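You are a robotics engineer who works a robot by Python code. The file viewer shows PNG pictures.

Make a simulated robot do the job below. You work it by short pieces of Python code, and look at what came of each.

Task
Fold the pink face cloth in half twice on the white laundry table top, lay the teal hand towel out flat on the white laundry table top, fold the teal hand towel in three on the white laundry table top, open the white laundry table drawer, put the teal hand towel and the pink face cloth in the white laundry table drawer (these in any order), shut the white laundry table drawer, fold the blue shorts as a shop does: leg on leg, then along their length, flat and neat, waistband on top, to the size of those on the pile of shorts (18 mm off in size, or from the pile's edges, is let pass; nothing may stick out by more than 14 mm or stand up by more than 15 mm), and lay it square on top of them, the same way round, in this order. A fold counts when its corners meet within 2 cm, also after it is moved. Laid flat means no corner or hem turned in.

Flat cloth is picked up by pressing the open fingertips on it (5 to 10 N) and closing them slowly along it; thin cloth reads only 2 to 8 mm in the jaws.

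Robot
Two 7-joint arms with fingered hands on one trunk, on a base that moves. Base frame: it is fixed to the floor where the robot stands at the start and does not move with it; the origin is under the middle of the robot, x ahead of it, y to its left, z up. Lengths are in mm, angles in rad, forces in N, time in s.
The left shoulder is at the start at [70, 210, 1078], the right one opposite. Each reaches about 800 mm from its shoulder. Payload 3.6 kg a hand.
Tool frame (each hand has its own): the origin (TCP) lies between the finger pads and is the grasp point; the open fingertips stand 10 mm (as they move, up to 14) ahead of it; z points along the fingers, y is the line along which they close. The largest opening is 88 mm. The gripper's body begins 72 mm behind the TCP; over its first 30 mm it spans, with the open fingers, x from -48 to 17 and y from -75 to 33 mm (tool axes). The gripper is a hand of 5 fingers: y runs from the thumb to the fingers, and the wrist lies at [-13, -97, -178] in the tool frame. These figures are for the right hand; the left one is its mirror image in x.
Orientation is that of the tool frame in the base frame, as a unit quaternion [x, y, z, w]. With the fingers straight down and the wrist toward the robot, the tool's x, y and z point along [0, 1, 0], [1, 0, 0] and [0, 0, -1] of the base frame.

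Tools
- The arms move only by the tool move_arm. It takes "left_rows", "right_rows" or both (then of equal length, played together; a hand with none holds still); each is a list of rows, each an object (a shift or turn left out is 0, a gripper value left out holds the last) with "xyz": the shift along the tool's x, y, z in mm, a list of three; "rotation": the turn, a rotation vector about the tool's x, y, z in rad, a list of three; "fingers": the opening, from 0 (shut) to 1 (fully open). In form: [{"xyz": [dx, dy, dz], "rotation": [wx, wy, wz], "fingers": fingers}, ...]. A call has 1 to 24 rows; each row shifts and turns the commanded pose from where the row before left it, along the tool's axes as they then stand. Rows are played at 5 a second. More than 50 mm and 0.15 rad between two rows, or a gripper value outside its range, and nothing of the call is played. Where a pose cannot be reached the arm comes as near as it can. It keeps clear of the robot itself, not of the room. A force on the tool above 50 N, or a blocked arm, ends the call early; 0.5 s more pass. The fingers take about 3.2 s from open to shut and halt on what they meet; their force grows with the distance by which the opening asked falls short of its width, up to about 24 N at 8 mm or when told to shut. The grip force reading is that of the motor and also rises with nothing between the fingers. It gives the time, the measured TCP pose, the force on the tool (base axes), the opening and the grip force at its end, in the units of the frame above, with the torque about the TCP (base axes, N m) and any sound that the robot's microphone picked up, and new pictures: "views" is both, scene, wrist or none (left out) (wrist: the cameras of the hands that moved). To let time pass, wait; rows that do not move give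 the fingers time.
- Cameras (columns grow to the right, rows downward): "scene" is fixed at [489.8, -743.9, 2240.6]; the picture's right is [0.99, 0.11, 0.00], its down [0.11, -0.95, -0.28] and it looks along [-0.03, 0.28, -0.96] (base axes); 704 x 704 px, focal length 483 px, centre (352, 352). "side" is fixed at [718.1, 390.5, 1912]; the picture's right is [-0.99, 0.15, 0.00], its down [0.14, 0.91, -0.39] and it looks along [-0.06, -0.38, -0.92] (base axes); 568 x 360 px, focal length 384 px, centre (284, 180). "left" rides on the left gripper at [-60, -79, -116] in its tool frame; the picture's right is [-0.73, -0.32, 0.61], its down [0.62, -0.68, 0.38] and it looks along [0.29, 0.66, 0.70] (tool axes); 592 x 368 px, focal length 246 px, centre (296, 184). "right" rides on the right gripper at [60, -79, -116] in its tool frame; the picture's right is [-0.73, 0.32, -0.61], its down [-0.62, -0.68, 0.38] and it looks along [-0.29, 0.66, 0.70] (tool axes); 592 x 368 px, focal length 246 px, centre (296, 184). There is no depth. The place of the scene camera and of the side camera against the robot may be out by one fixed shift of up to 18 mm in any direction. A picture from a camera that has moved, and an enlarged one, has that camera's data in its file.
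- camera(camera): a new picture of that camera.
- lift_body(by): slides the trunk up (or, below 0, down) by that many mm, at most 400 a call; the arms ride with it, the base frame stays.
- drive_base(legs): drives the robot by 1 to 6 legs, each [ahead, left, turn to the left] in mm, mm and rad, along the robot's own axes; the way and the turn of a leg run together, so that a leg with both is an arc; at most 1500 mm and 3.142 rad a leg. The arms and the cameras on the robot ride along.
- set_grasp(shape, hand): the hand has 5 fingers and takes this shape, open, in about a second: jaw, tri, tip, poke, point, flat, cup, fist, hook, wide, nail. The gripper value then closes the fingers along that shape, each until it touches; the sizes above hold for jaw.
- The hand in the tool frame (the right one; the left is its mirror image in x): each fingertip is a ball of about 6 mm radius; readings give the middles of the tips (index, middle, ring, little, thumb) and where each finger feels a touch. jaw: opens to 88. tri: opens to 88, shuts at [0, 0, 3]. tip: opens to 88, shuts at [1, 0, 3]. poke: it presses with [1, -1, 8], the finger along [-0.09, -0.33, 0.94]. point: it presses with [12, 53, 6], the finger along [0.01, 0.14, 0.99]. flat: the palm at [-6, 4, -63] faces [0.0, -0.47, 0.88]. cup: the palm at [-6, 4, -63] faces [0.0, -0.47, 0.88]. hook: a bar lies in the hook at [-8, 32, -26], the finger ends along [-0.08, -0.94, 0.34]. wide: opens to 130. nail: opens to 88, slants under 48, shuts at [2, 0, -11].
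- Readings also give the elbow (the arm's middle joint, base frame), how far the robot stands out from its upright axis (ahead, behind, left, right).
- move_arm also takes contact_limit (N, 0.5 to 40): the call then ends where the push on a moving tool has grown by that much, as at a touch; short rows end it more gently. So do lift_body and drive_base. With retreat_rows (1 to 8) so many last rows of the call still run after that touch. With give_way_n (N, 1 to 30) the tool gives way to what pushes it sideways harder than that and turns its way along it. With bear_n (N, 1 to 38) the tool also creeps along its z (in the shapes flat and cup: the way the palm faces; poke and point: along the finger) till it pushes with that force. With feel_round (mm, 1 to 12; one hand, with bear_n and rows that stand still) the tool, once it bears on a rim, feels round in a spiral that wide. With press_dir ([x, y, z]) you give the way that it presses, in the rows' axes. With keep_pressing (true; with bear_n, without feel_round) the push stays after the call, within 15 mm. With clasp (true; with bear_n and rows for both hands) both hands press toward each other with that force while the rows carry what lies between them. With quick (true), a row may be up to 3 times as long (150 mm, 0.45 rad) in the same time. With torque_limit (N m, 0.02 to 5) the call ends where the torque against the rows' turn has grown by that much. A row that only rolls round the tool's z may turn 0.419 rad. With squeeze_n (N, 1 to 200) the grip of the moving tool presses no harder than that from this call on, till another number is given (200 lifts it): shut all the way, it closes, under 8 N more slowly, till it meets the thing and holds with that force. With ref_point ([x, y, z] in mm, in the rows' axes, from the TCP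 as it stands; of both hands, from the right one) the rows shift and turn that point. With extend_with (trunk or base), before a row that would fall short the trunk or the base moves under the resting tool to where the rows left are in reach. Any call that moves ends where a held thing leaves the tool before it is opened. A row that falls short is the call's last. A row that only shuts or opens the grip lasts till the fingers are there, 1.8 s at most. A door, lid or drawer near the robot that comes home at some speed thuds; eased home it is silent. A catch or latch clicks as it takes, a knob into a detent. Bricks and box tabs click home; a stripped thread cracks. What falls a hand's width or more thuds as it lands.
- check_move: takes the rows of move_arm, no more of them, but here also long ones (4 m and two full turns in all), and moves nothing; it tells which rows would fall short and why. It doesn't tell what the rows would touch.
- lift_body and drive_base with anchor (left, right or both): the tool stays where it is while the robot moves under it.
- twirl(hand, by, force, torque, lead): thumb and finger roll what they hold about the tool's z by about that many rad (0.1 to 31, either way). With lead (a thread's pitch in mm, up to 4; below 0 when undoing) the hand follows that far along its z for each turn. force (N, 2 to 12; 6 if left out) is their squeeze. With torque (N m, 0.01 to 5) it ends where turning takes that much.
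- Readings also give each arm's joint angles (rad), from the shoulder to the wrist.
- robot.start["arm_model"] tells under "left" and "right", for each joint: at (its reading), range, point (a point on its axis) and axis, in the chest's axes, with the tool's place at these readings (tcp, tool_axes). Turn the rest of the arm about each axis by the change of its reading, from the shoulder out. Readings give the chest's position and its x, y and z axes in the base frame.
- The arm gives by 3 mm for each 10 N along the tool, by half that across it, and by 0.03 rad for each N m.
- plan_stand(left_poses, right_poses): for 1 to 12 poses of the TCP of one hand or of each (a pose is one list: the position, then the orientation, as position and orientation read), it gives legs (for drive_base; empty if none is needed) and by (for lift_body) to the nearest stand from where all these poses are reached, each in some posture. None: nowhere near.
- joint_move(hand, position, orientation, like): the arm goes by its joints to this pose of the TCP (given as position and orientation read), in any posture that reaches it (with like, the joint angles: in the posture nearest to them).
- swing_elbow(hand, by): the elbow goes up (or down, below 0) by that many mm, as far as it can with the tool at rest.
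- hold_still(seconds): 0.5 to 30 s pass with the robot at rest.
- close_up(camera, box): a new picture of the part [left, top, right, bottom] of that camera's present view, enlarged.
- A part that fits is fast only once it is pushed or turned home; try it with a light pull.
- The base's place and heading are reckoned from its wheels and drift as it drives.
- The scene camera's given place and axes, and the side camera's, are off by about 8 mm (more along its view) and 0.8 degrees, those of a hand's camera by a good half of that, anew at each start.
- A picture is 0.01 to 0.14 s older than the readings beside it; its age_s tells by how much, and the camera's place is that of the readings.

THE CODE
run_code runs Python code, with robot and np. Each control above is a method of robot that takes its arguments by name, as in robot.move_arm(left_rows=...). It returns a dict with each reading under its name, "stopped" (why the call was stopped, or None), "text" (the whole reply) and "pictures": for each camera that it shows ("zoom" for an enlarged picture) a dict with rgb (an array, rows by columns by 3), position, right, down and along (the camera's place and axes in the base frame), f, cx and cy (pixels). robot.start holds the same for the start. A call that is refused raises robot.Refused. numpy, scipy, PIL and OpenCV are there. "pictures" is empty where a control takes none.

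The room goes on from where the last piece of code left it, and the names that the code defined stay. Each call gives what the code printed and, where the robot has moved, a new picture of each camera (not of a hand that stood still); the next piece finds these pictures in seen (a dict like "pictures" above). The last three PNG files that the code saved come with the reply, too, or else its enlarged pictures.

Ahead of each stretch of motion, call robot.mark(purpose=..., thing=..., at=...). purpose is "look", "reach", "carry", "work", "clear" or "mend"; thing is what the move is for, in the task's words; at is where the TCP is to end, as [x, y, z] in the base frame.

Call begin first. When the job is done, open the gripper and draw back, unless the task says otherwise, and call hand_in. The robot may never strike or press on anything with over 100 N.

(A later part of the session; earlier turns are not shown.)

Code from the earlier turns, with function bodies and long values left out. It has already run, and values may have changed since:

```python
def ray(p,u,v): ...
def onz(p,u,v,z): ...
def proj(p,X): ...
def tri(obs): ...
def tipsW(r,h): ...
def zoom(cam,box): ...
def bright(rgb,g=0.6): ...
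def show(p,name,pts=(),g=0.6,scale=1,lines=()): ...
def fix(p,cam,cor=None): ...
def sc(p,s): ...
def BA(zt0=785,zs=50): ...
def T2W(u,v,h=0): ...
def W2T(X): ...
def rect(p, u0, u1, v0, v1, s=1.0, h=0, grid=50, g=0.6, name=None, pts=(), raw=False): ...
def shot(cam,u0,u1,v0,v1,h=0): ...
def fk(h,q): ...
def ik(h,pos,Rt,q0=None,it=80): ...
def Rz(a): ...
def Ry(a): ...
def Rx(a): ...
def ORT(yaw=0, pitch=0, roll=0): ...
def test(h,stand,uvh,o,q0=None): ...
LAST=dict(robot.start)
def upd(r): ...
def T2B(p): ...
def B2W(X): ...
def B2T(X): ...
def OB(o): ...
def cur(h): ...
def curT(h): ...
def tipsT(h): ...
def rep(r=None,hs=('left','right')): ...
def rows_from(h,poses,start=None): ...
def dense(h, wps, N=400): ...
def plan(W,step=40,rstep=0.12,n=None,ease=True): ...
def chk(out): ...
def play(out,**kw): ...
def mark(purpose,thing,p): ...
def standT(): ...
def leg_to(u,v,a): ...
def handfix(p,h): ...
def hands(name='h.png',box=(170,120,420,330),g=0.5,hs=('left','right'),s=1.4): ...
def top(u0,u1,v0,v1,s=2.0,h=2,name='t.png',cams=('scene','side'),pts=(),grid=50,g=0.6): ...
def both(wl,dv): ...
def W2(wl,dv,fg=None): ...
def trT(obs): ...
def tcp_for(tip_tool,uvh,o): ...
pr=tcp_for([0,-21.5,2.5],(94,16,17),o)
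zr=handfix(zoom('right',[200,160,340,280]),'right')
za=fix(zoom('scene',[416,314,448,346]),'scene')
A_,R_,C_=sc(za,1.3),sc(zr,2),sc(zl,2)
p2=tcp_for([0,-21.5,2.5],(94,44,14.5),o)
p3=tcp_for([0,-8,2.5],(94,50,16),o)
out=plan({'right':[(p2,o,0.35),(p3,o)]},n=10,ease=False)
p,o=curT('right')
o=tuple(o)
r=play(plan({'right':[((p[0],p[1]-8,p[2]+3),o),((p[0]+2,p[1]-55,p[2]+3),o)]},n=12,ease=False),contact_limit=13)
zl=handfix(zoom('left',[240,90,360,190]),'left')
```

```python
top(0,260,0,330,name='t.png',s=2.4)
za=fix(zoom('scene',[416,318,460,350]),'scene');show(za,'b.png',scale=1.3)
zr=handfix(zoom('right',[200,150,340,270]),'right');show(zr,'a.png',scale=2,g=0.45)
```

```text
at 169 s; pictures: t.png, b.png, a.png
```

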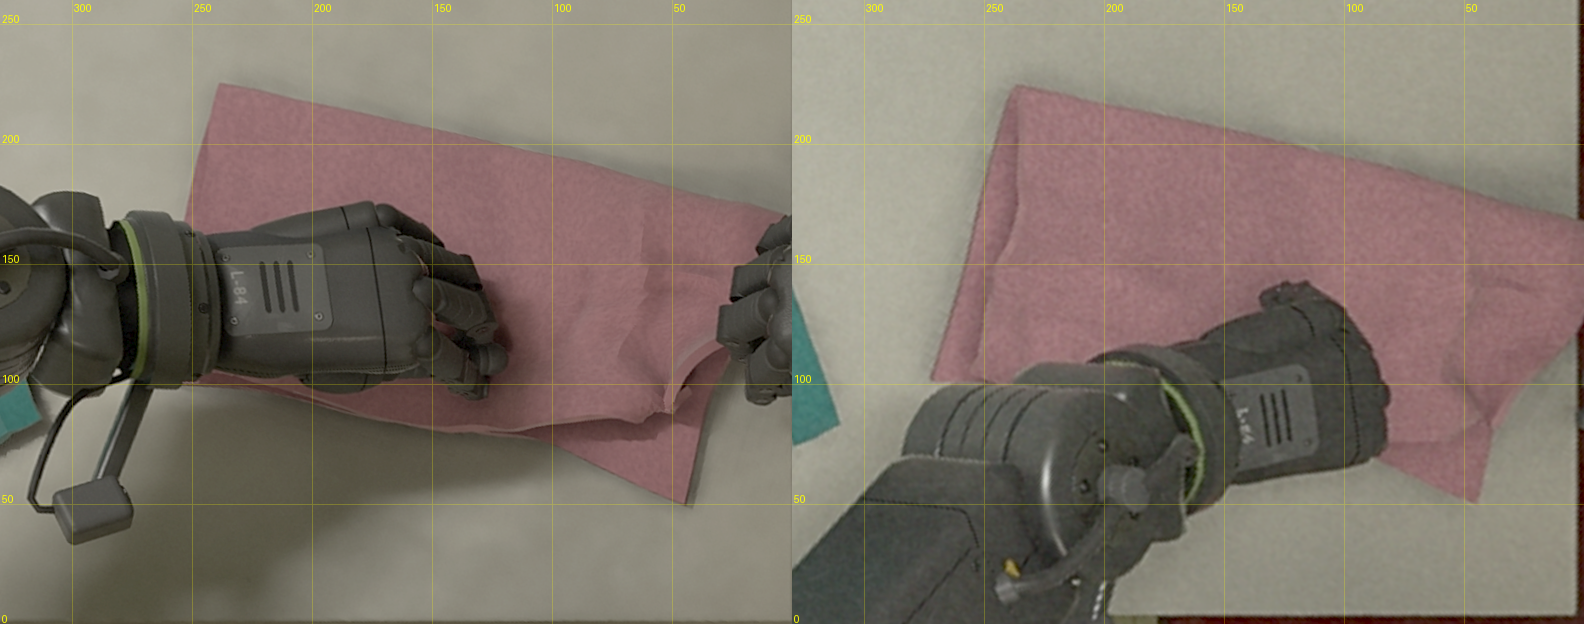

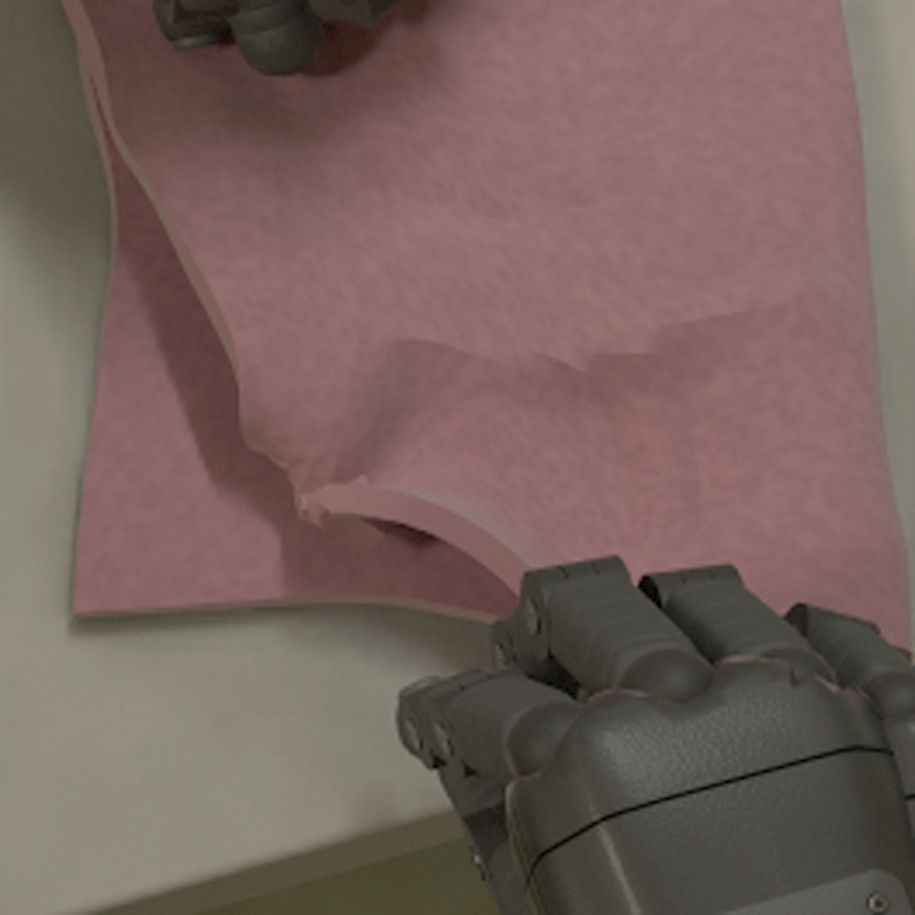

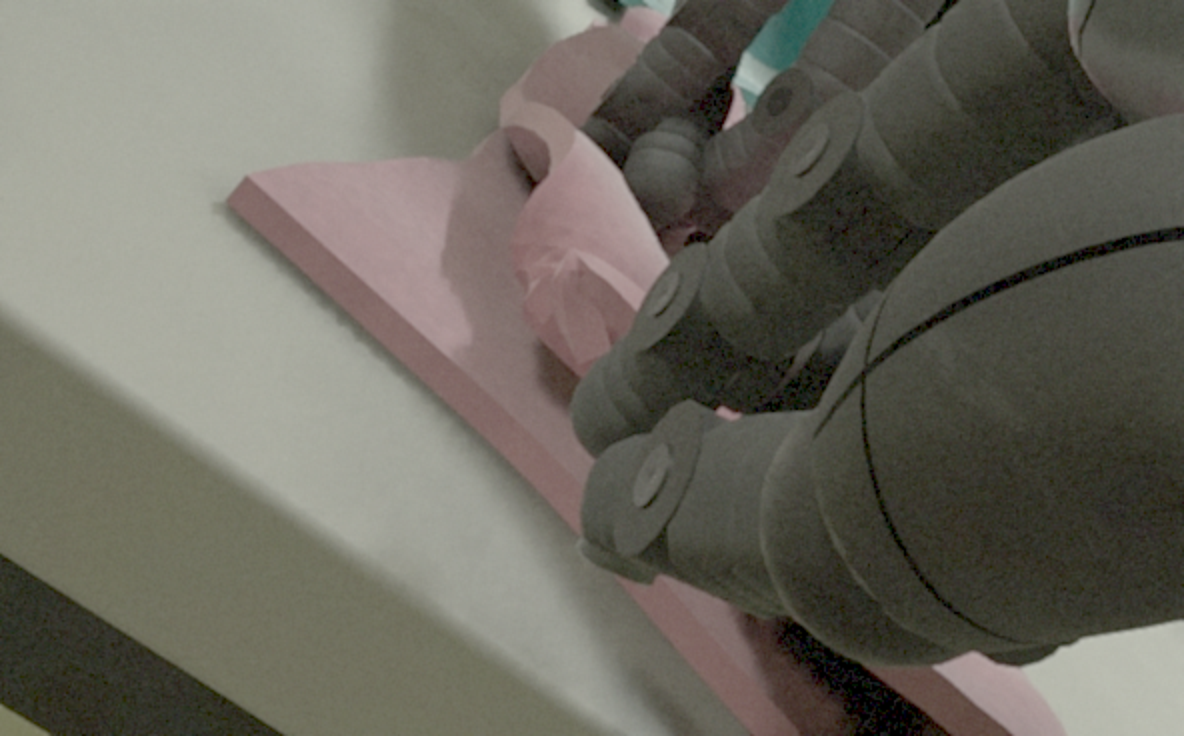

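```python
p,o=curT('left')
mark('mend','pink face cloth',(p[0],p[1]+22,p[2]))
out=plan({'left':[((p[0]+2,p[1]+22,p[2]+1.5),(-69,20))]},step=8)
r=play(out,bear_n=6);rep(r,['left'])
o=(90,35,0)
out=plan({'left':[((p[0]+8,p[1]+22,32),(-70,20)),((165,128,36),(-76,22)),((174,118,21),(-78,22))],
 'right':[((97,-2,30),o,0.3),((112,8,30),o,0.3),((122,18,30),o,0.3)]},step=18,rstep=0.11);c_=chk(out)
r=play(out)
r=upd(robot.move_arm(left_rows=[{}]*8,bear_n=22,keep_pressing=True));rep(r);print(tipsT('left').round(1));print(tipsT('right').round(1))
zr=handfix(zoom('right',[180,160,320,280]),'right');show(zr,'a.png',scale=2,g=0.45)
zl=handfix(zoom('left',[330,50,460,160]),'left');show(zl,'c.png',scale=2,g=0.45)
za=fix(zoom('scene',[416,314,448,346]),'scene');show(za,'b.png',scale=1.3)
```

```text
left T [105.3 147.4  13.3] o [-69.2  20.2  -0. ] F [1.0, -2.6, 12.3] w 0.0 g 13.9 q [ 1.64  0.45 -2.17  1.56  0.    0.11  1.58]
t 170.3 chest z 1077.9
8 rows: every row is in reach
left fingertips at the last pose, as now bent (base frame): [[778.0, -137.0, 793.0], [787.0, -125.0, 793.0], [802.0, -121.0, 795.0], [810.0, -112.0, 804.0], [790.0, -141.0, 801.0]]
right fingertips at the last pose, as now bent (base frame): [[768.0, -246.0, 809.0], [782.0, -241.0, 809.0], [795.0, -238.0, 812.0], [808.0, -237.0, 822.0], [776.0, -249.0, 806.0]]
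left T [175.2 117.   12.2] o [-77.5  21.9  -0.2] F [-3.0, 4.3, 21.5] w 0.0 g 14.3 q [ 1.52  0.2  -2.11  0.95  0.02  0.56  1.53]
right T [120.6  19.   30.9] o [90.  35.  -0.4] F [-0.1, 0.3, -0.5] w 24.3 g 0.0 q [ 1.01  0.67 -1.08  0.99 -0.72  1.31  1.51]
t 175.3 chest z 1077.7
[[170.9 117.6  10.9]
 [182.8 125.7  10.5]
 [197.6 124.4  11.5]
 [208.4 128.6  21.2]
 [180.3 110.1  17.5]]
[[114.9  36.9  38.5]
 [131.1  36.   38.9]
 [144.6  34.4  42. ]
 [156.7  30.2  51.5]
 [120.5   4.2  16.4]]
at 175 s; pictures: scene, right, left, side, a.png, c.png, b.png
```

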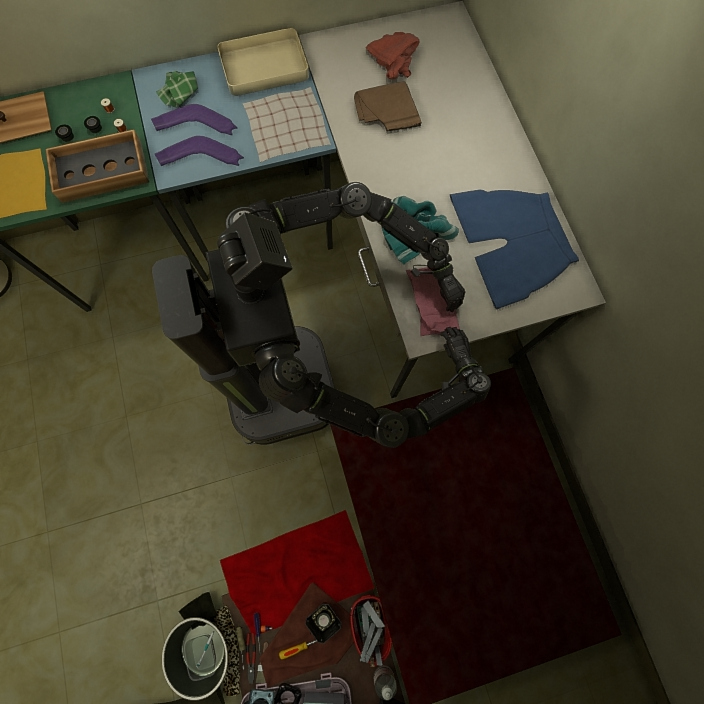

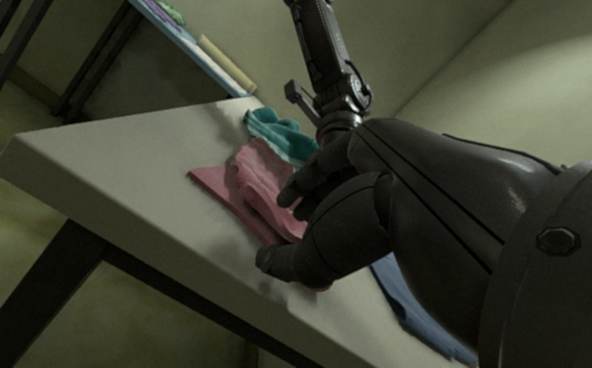

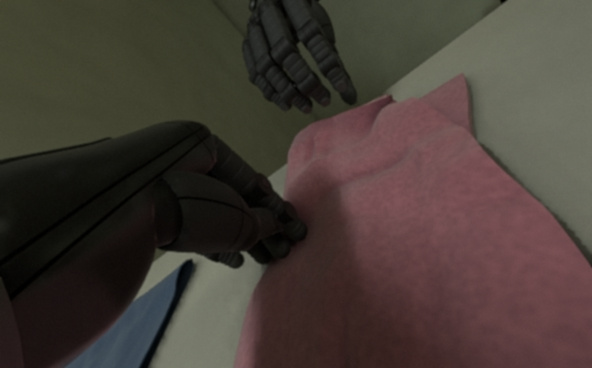

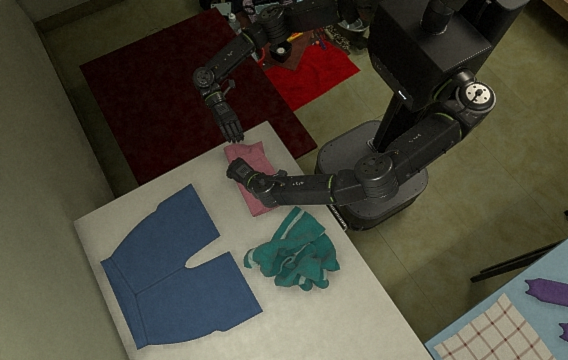

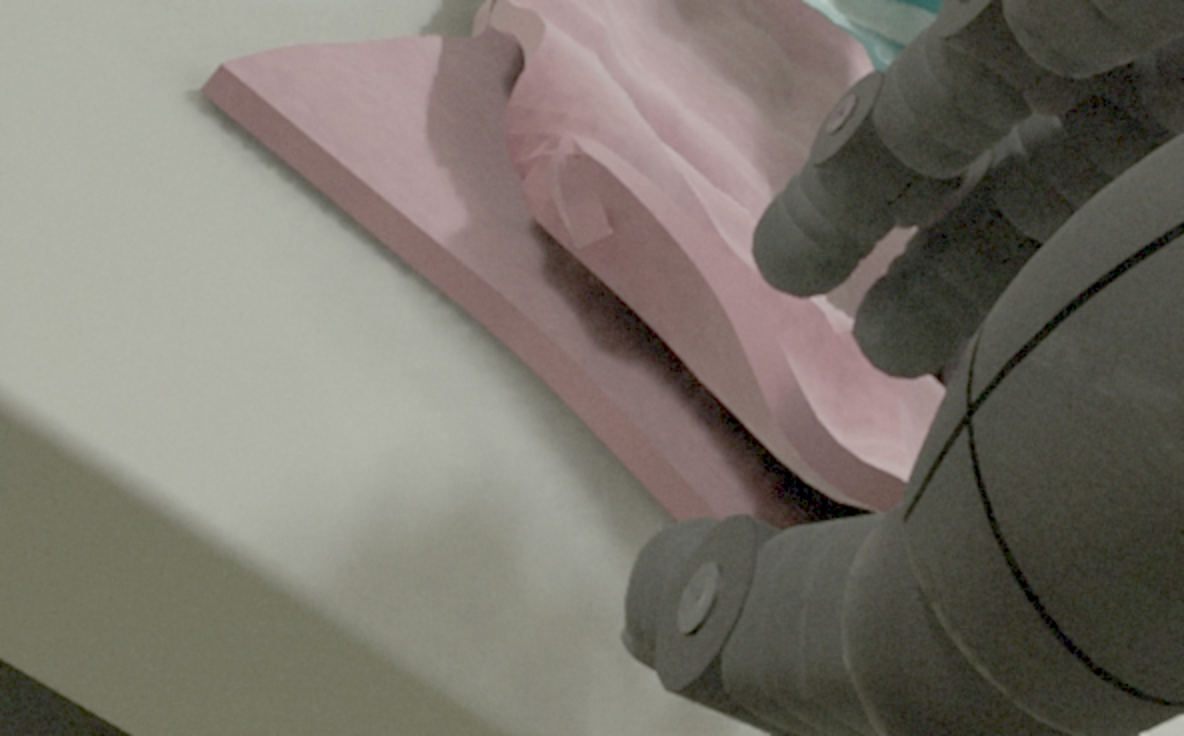

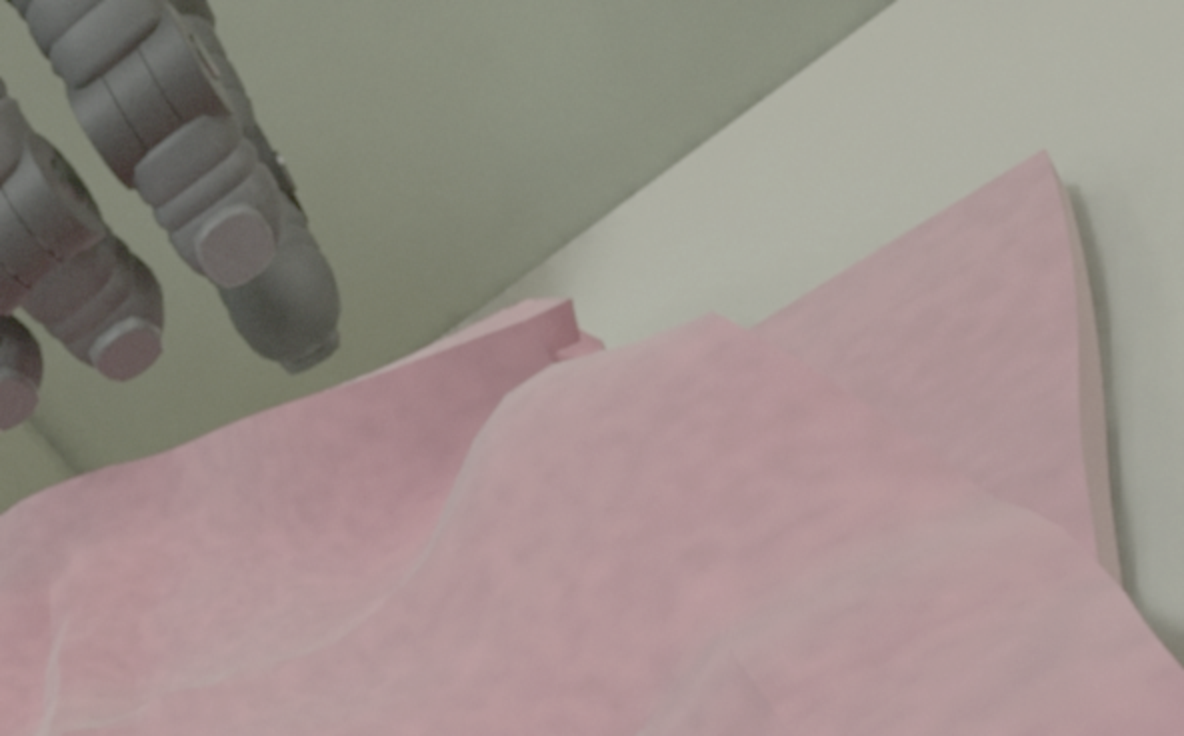

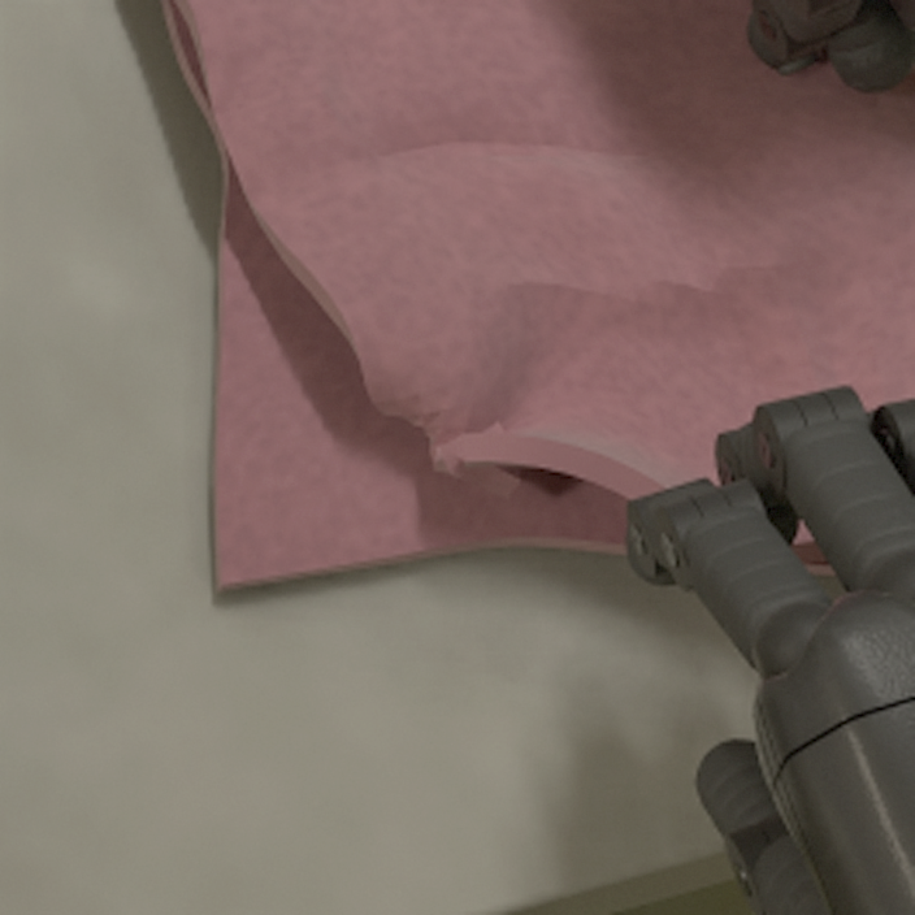

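```python
A_,R_,C_=sc(za,1.3),sc(zr,2),sc(zl,2)
print('apex',trT([(A_,495,432),(R_,572,148),(C_,570,300)]));print('tip',trT([(A_,512,490),(R_,595,240)]));print('bottom',trT([(A_,218,587),(R_,222,65),(C_,1045,151)]))
o=(90,35,0)
p2=tcp_for([0,-19,2.5],(120,47,14.3),o);p3=tcp_for([0,-8.5,2.5],(119,55,16),o)
mark('mend','pink face cloth',p3)
out=plan({'right':[(p2,o,0.3),(p3,o)]},n=11,ease=False)
for i,row in enumerate(out['right_rows']): row['fingers']=[0.3]*7+[0.25,0.19,0.12,0.04][i-7:i-6] and ([0.3]*7+[0.25,0.19,0.12,0.04])[i]
out['right_rows']+=[{}]*3
r=play(out,squeeze_n=14);rep(r,['right']);print(LAST['right_fingertips'])
hands(box=(200,150,350,290),hs=('right',),s=1.8,name='h0.png')
p,o=curT('right');o=tuple(o)
r=play(plan({'right':[((p[0]-30,p[1]+3,p[2]+2),o)]},n=9,ease=False),contact_limit=10);rep(r);print(LAST['right_fingertips'])
hands(box=(200,150,350,290),hs=('right',),s=1.8)
zl=handfix(zoom('left',[330,40,470,160]),'left');show(zl,'c.png',scale=2,g=0.45)
```

```text
apex (array([97.3, 66.5, 22. ]), [3.9, 2.8, 1.3])
tip (array([102.8,  59.1,  16. ]), [0.3, 0.3])
bottom (array([59.3, 59.4,  5. ]), [2.0, 0.7, 2.7])
right T [119.8  59.6  22.8] o [90.3 35.   0.2] F [-0.3, 0.1, -0.7] w 0.9 g 0.3 q [ 1.    0.61 -1.1   1.02 -0.74  1.23  1.54]
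t 180.0 chest z 1077.7
[[5.8, 7.4, 3.3], [-10.1, 6.9, 4.0], [-22.6, 1.6, 0.3], [-36.1, 2.6, -10.6], [-0.4, -6.0, 3.2]]
left T [175.3 116.9  12.3] o [-77.5  21.9  -0.2] F [-2.7, 4.3, 21.1] w 0.0 g 14.0 q [ 1.52  0.2  -2.11  0.95  0.02  0.56  1.53]
right T [90.4 62.7 24.7] o [90.2 34.9  0.2] F [0.3, 0.6, -0.6] w 0.0 g 0.4 q [ 0.94  0.71 -1.09  1.24 -0.74  1.14  1.59]
t 182.3 chest z 1077.7
[[5.8, 7.4, 3.3], [-9.1, 7.1, 3.9], [-22.5, 1.4, 0.0], [-36.1, 2.6, -10.6], [0.2, -8.0, 2.6]]
at 183 s; pictures: scene, right, side, h0.png, h.png, c.png
```

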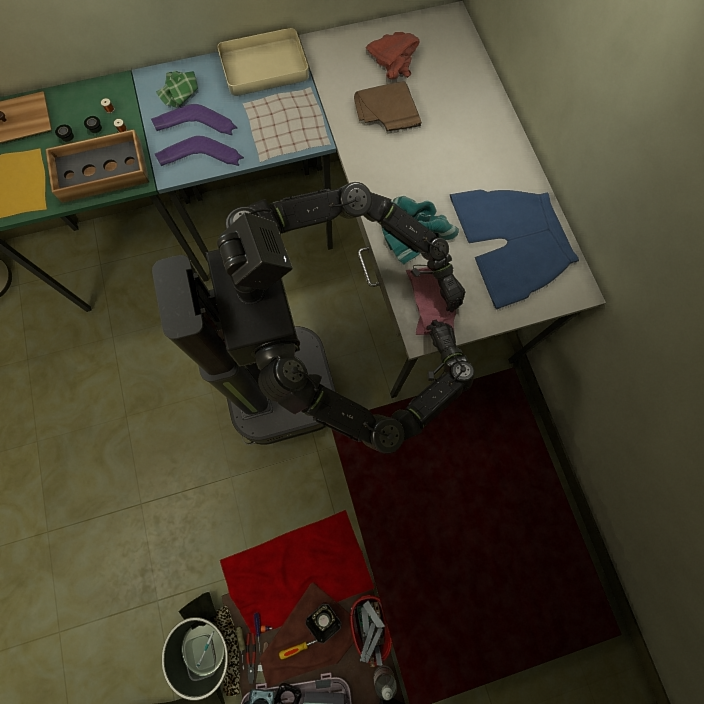

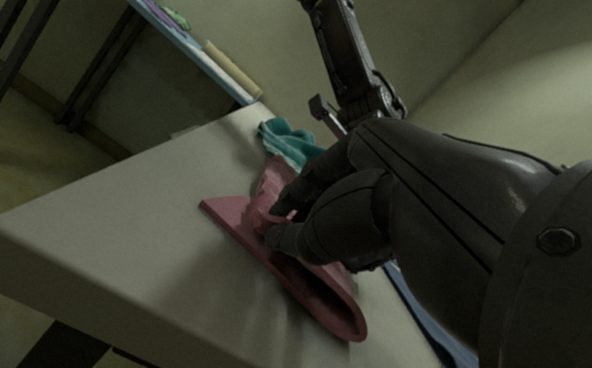

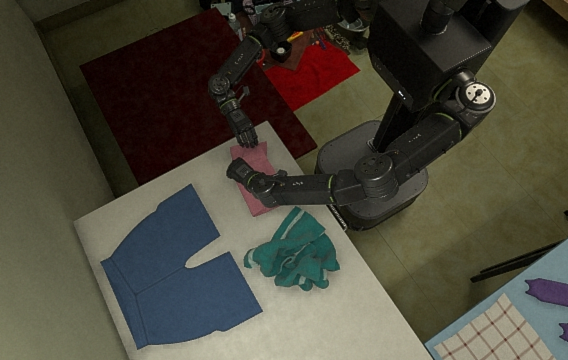

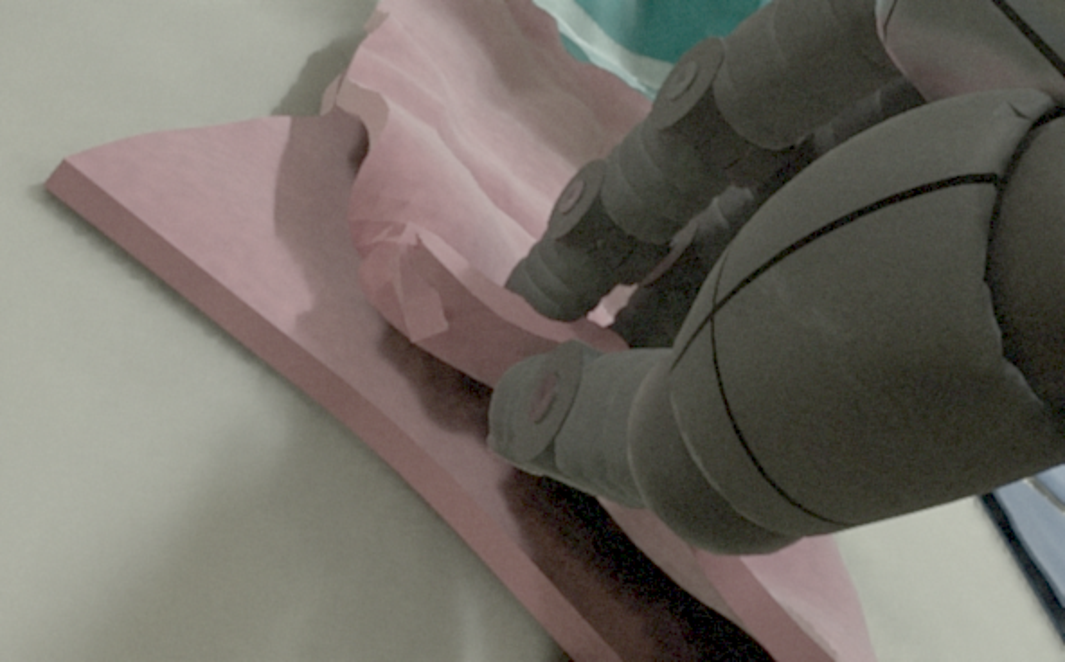

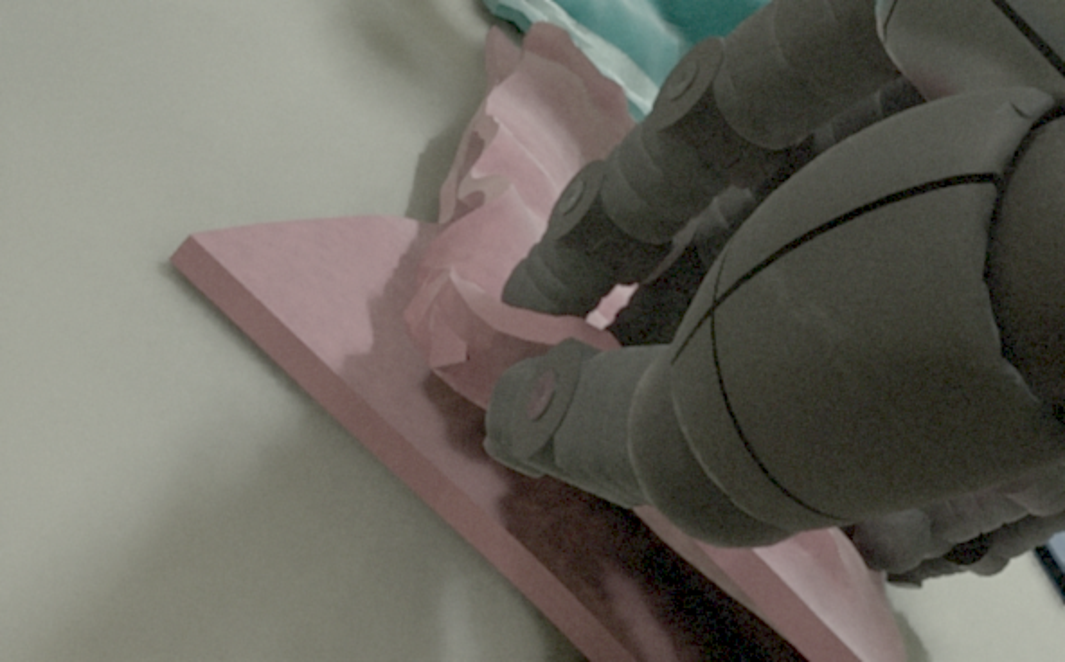

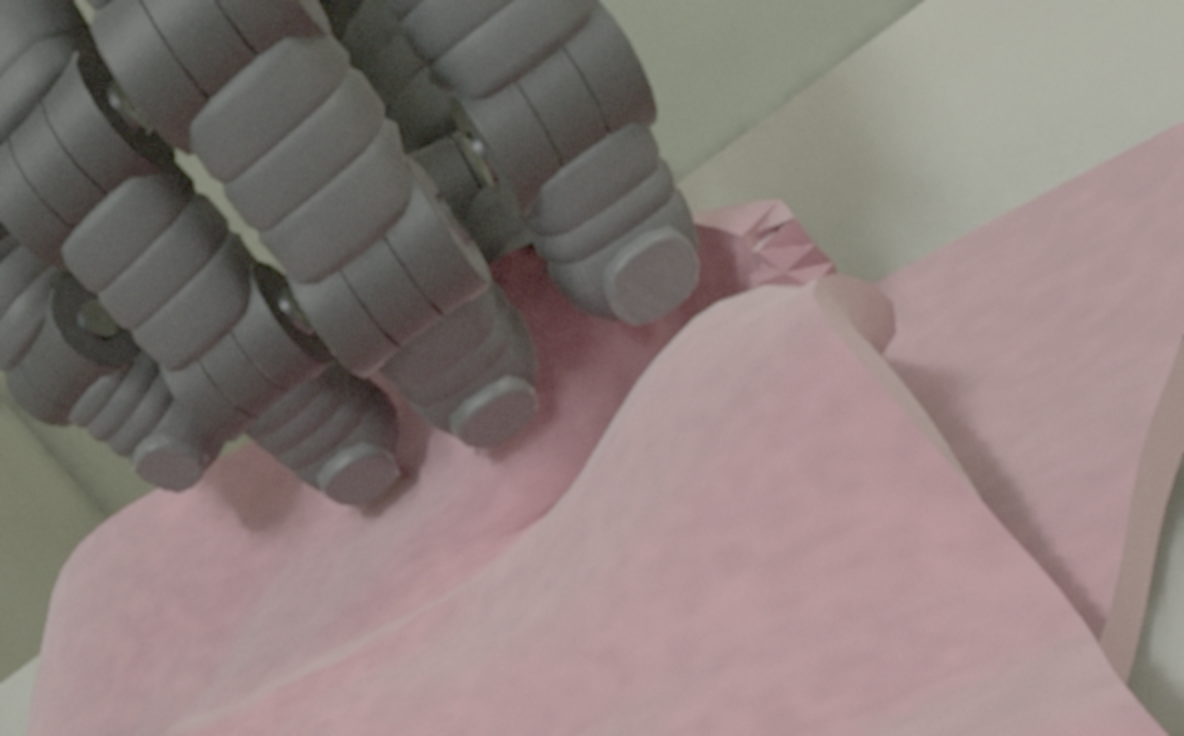

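```python
p,o=curT('right');o=tuple(o)
r=play(plan({'right':[((p[0]-22,p[1]+1,p[2]),o)]},n=8,ease=False),contact_limit=10);rep(r);print(LAST['right_fingertips'])
hands(box=(215,160,345,280),hs=('right',),s=1.8)
zl=handfix(zoom('left',[360,25,500,145]),'left');show(zl,'c.png',scale=2,g=0.45)
```

```text
left T [175.1 116.5  12.3] o [-77.5  21.9  -0.2] F [-3.0, 3.2, 21.2] w 0.0 g 14.3 q [ 1.52  0.2  -2.11  0.95  0.02  0.56  1.53]
right T [68.8 64.1 23.9] o [90.2 34.9  0.2] F [1.8, 2.1, -0.3] w 0.0 g 0.4 q [ 0.9   0.78 -1.09  1.36 -0.74  1.08  1.61]
t 187.0 chest z 1077.7
[[4.8, 7.4, 3.0], [-9.1, 7.1, 3.9], [-22.5, 1.4, 0.0], [-36.1, 2.6, -10.6], [-0.8, -7.8, 2.6]]
at 188 s; pictures: scene, right, side, h.png, c.png
```

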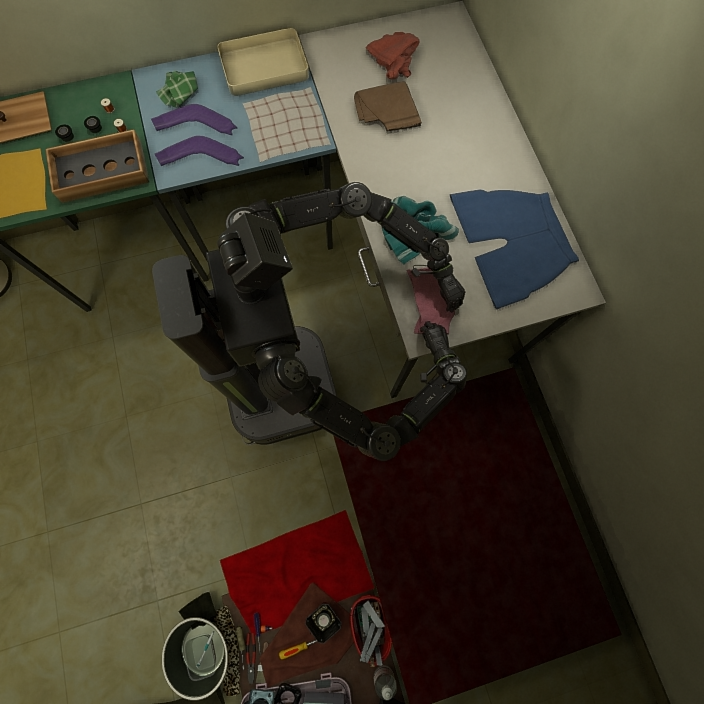

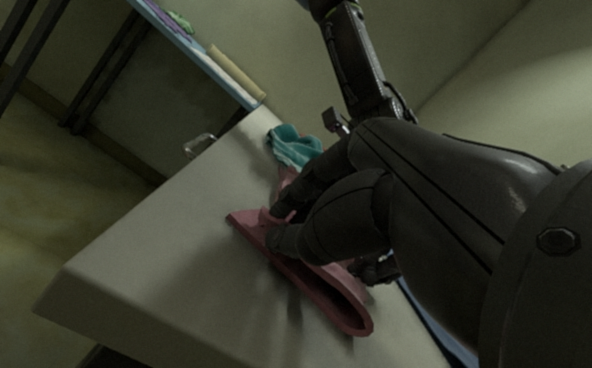

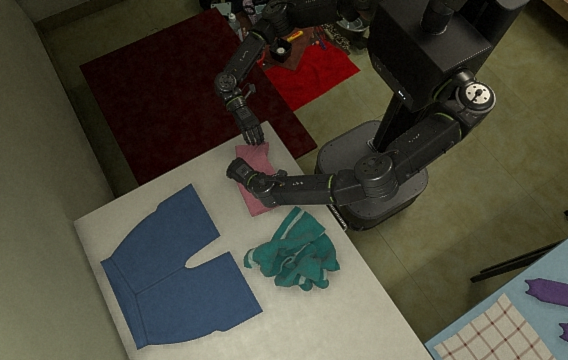

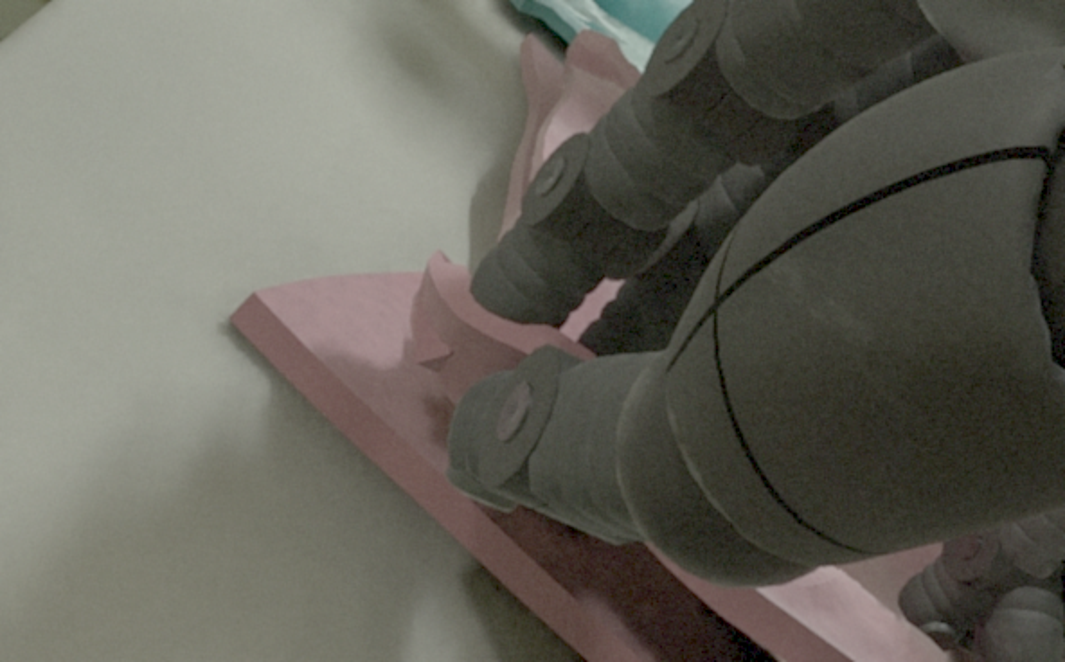

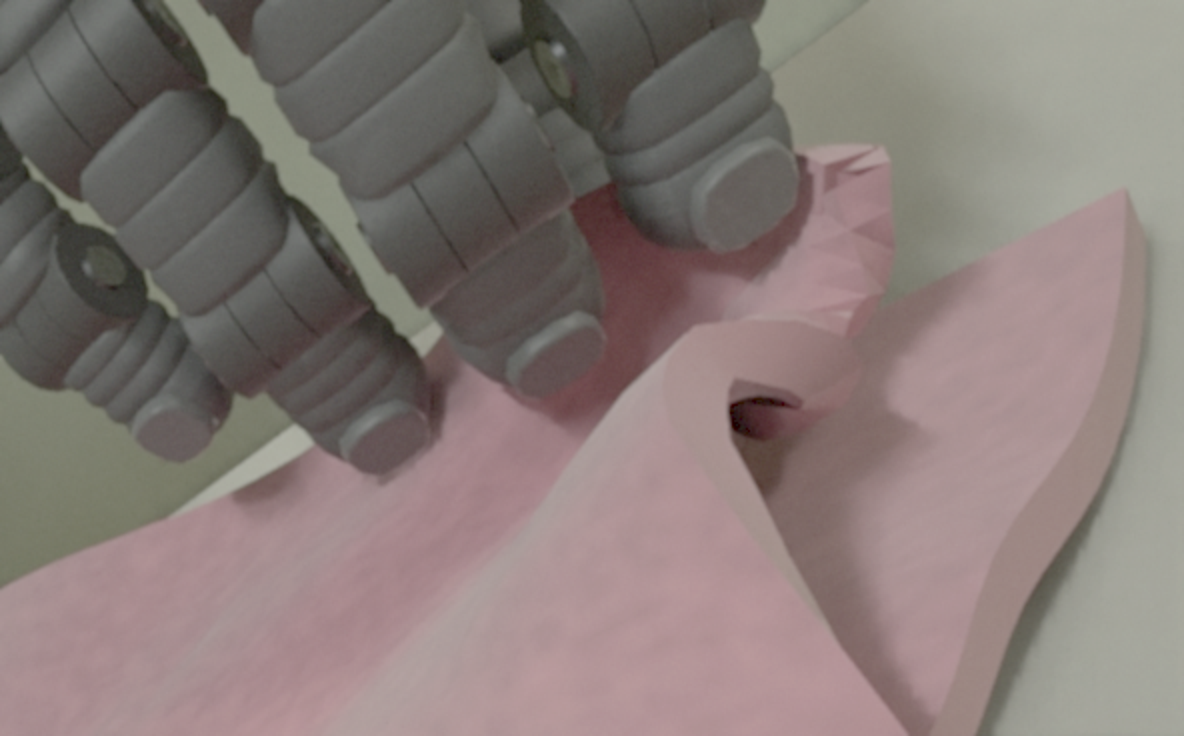

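```python
p,o=curT('right');o=tuple(o)
r=play(plan({'right':[((p[0]-13,p[1]+1,p[2]),o)]},n=6,ease=False),contact_limit=10);rep(r);print(LAST['right_fingertips'])
hands(box=(215,160,345,280),hs=('right',),s=1.8)
zl=handfix(zoom('left',[360,25,500,145]),'left');show(zl,'c.png',scale=2,g=0.45)
```

```text
STOPPED: stopped in row 6 (right hand): the held thing left the tool; the commanded pose is now the measured one
left T [175.2 116.4  12.3] o [-77.5  21.9  -0.2] F [-2.1, 3.8, 20.6] w 0.0 g 14.7 q [ 1.52  0.2  -2.11  0.94  0.02  0.57  1.53]
right T [57.3 64.4 24.3] o [90.2 34.9  0.2] F [0.1, -0.2, -1.0] w 2.1 g 0.1 q [ 0.88  0.81 -1.09  1.42 -0.74  1.05  1.62]
t 191.1 chest z 1077.7
[[5.1, 8.4, 3.4], [-9.4, 8.0, 4.3], [-22.6, 7.9, 0.7], [-35.2, 9.0, -9.6], [-0.2, -8.0, 3.8]]
at 192 s; pictures: scene, right, side, h.png, c.png
```

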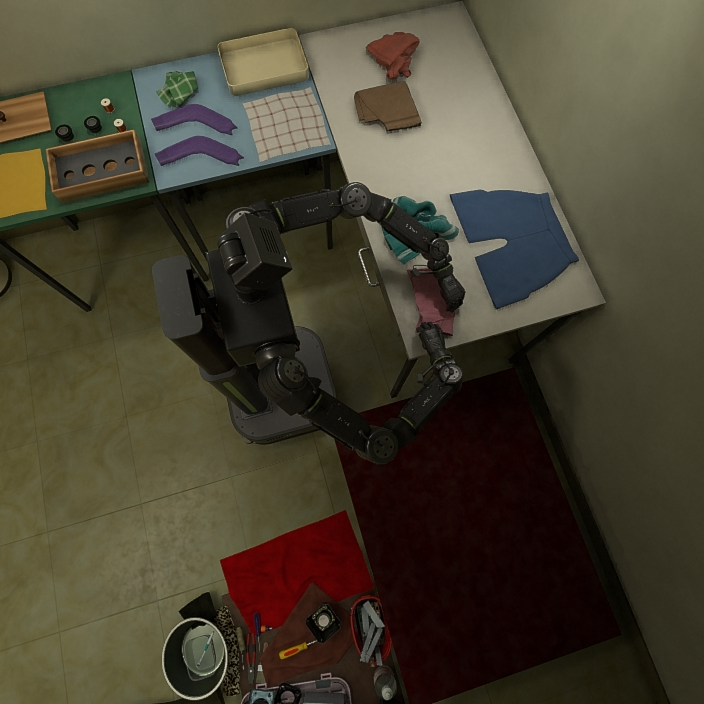

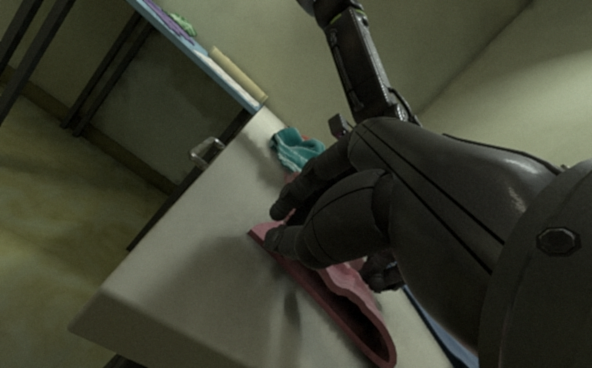

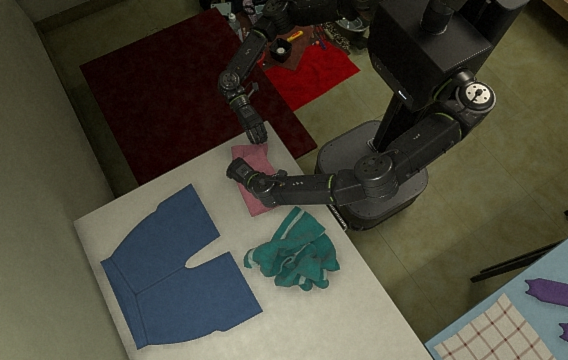

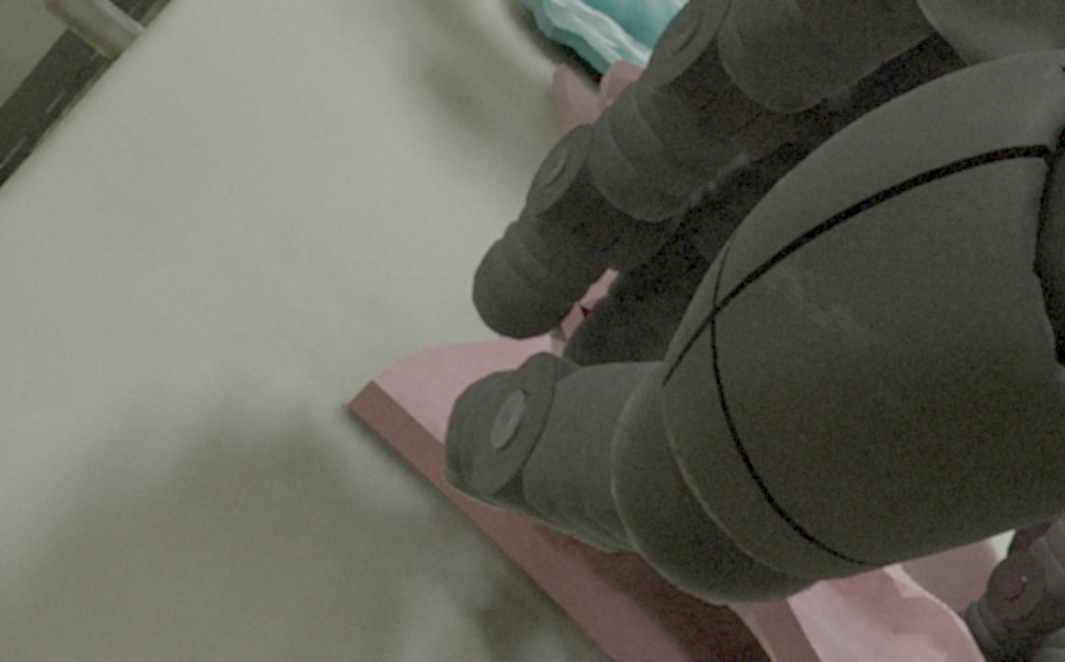

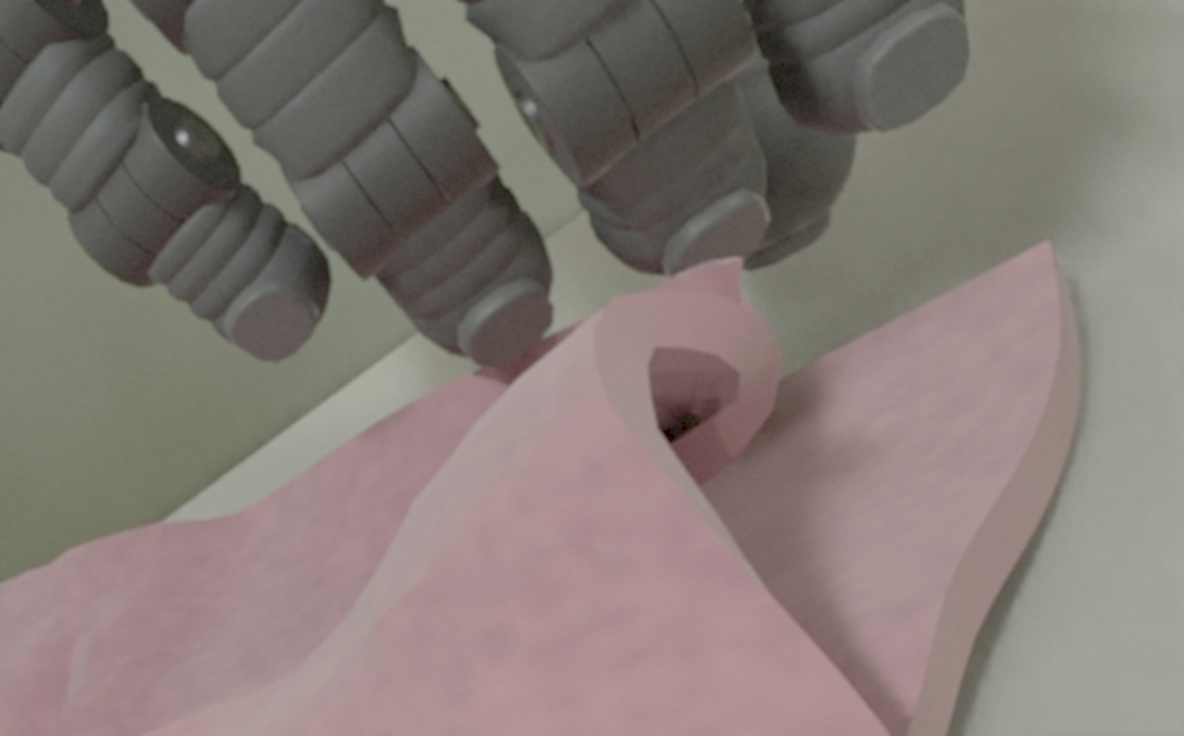

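```python
mark('mend','pink face cloth',(110,285,70))
out=plan({'left':[((172,125,40),(-78,24),0.15),((135,230,80),(-80,30),0.3),((112,290,75),(-80,35),0.3)],
 'right':[((56,50,30),(90,35),0.3),((66,25,34),(90,35),0.3),((85,15,34),(90,35),0.3)]},step=25,rstep=0.11);c_=chk(out)
r=play(out);rep(r)
top(0,260,0,330,name='t.png',s=2.4)
zr=handfix(zoom('right',[180,140,330,280]),'right');show(zr,'a.png',scale=2,g=0.45)
zl=handfix(zoom('left',[230,150,430,340]),'left');show(zl,'c.png',scale=2,g=0.45)
```

```text
12 rows: every row is in reach
left fingertips at the last pose, as now bent (base frame): [[656.0, -3.0, 843.0], [664.0, 7.0, 843.0], [680.0, 11.0, 845.0], [687.0, 21.0, 854.0], [666.0, -7.0, 853.0]]
right fingertips at the last pose, as now bent (base frame): [[733.0, -259.0, 816.0], [746.0, -253.0, 815.0], [760.0, -250.0, 819.0], [774.0, -249.0, 828.0], [743.0, -269.0, 807.0]]
left T [112.5 288.6  65.4] o [-80.4  34.9  -0.3] F [1.0, 0.9, 0.9] w 26.4 g 0.2 q [ 1.53  0.84 -1.96  1.44  0.02  0.74  1.28]
right T [85.3 15.8 33.7] o [90.1 35.   0.3] F [-0.4, 0.2, -1.3] w 24.3 g 0.0 q [ 0.94  0.8  -1.06  1.24 -0.7   1.22  1.56]
t 195.7 chest z 1077.6
at 196 s; pictures: scene, right, left, side, t.png, a.png, c.png
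```

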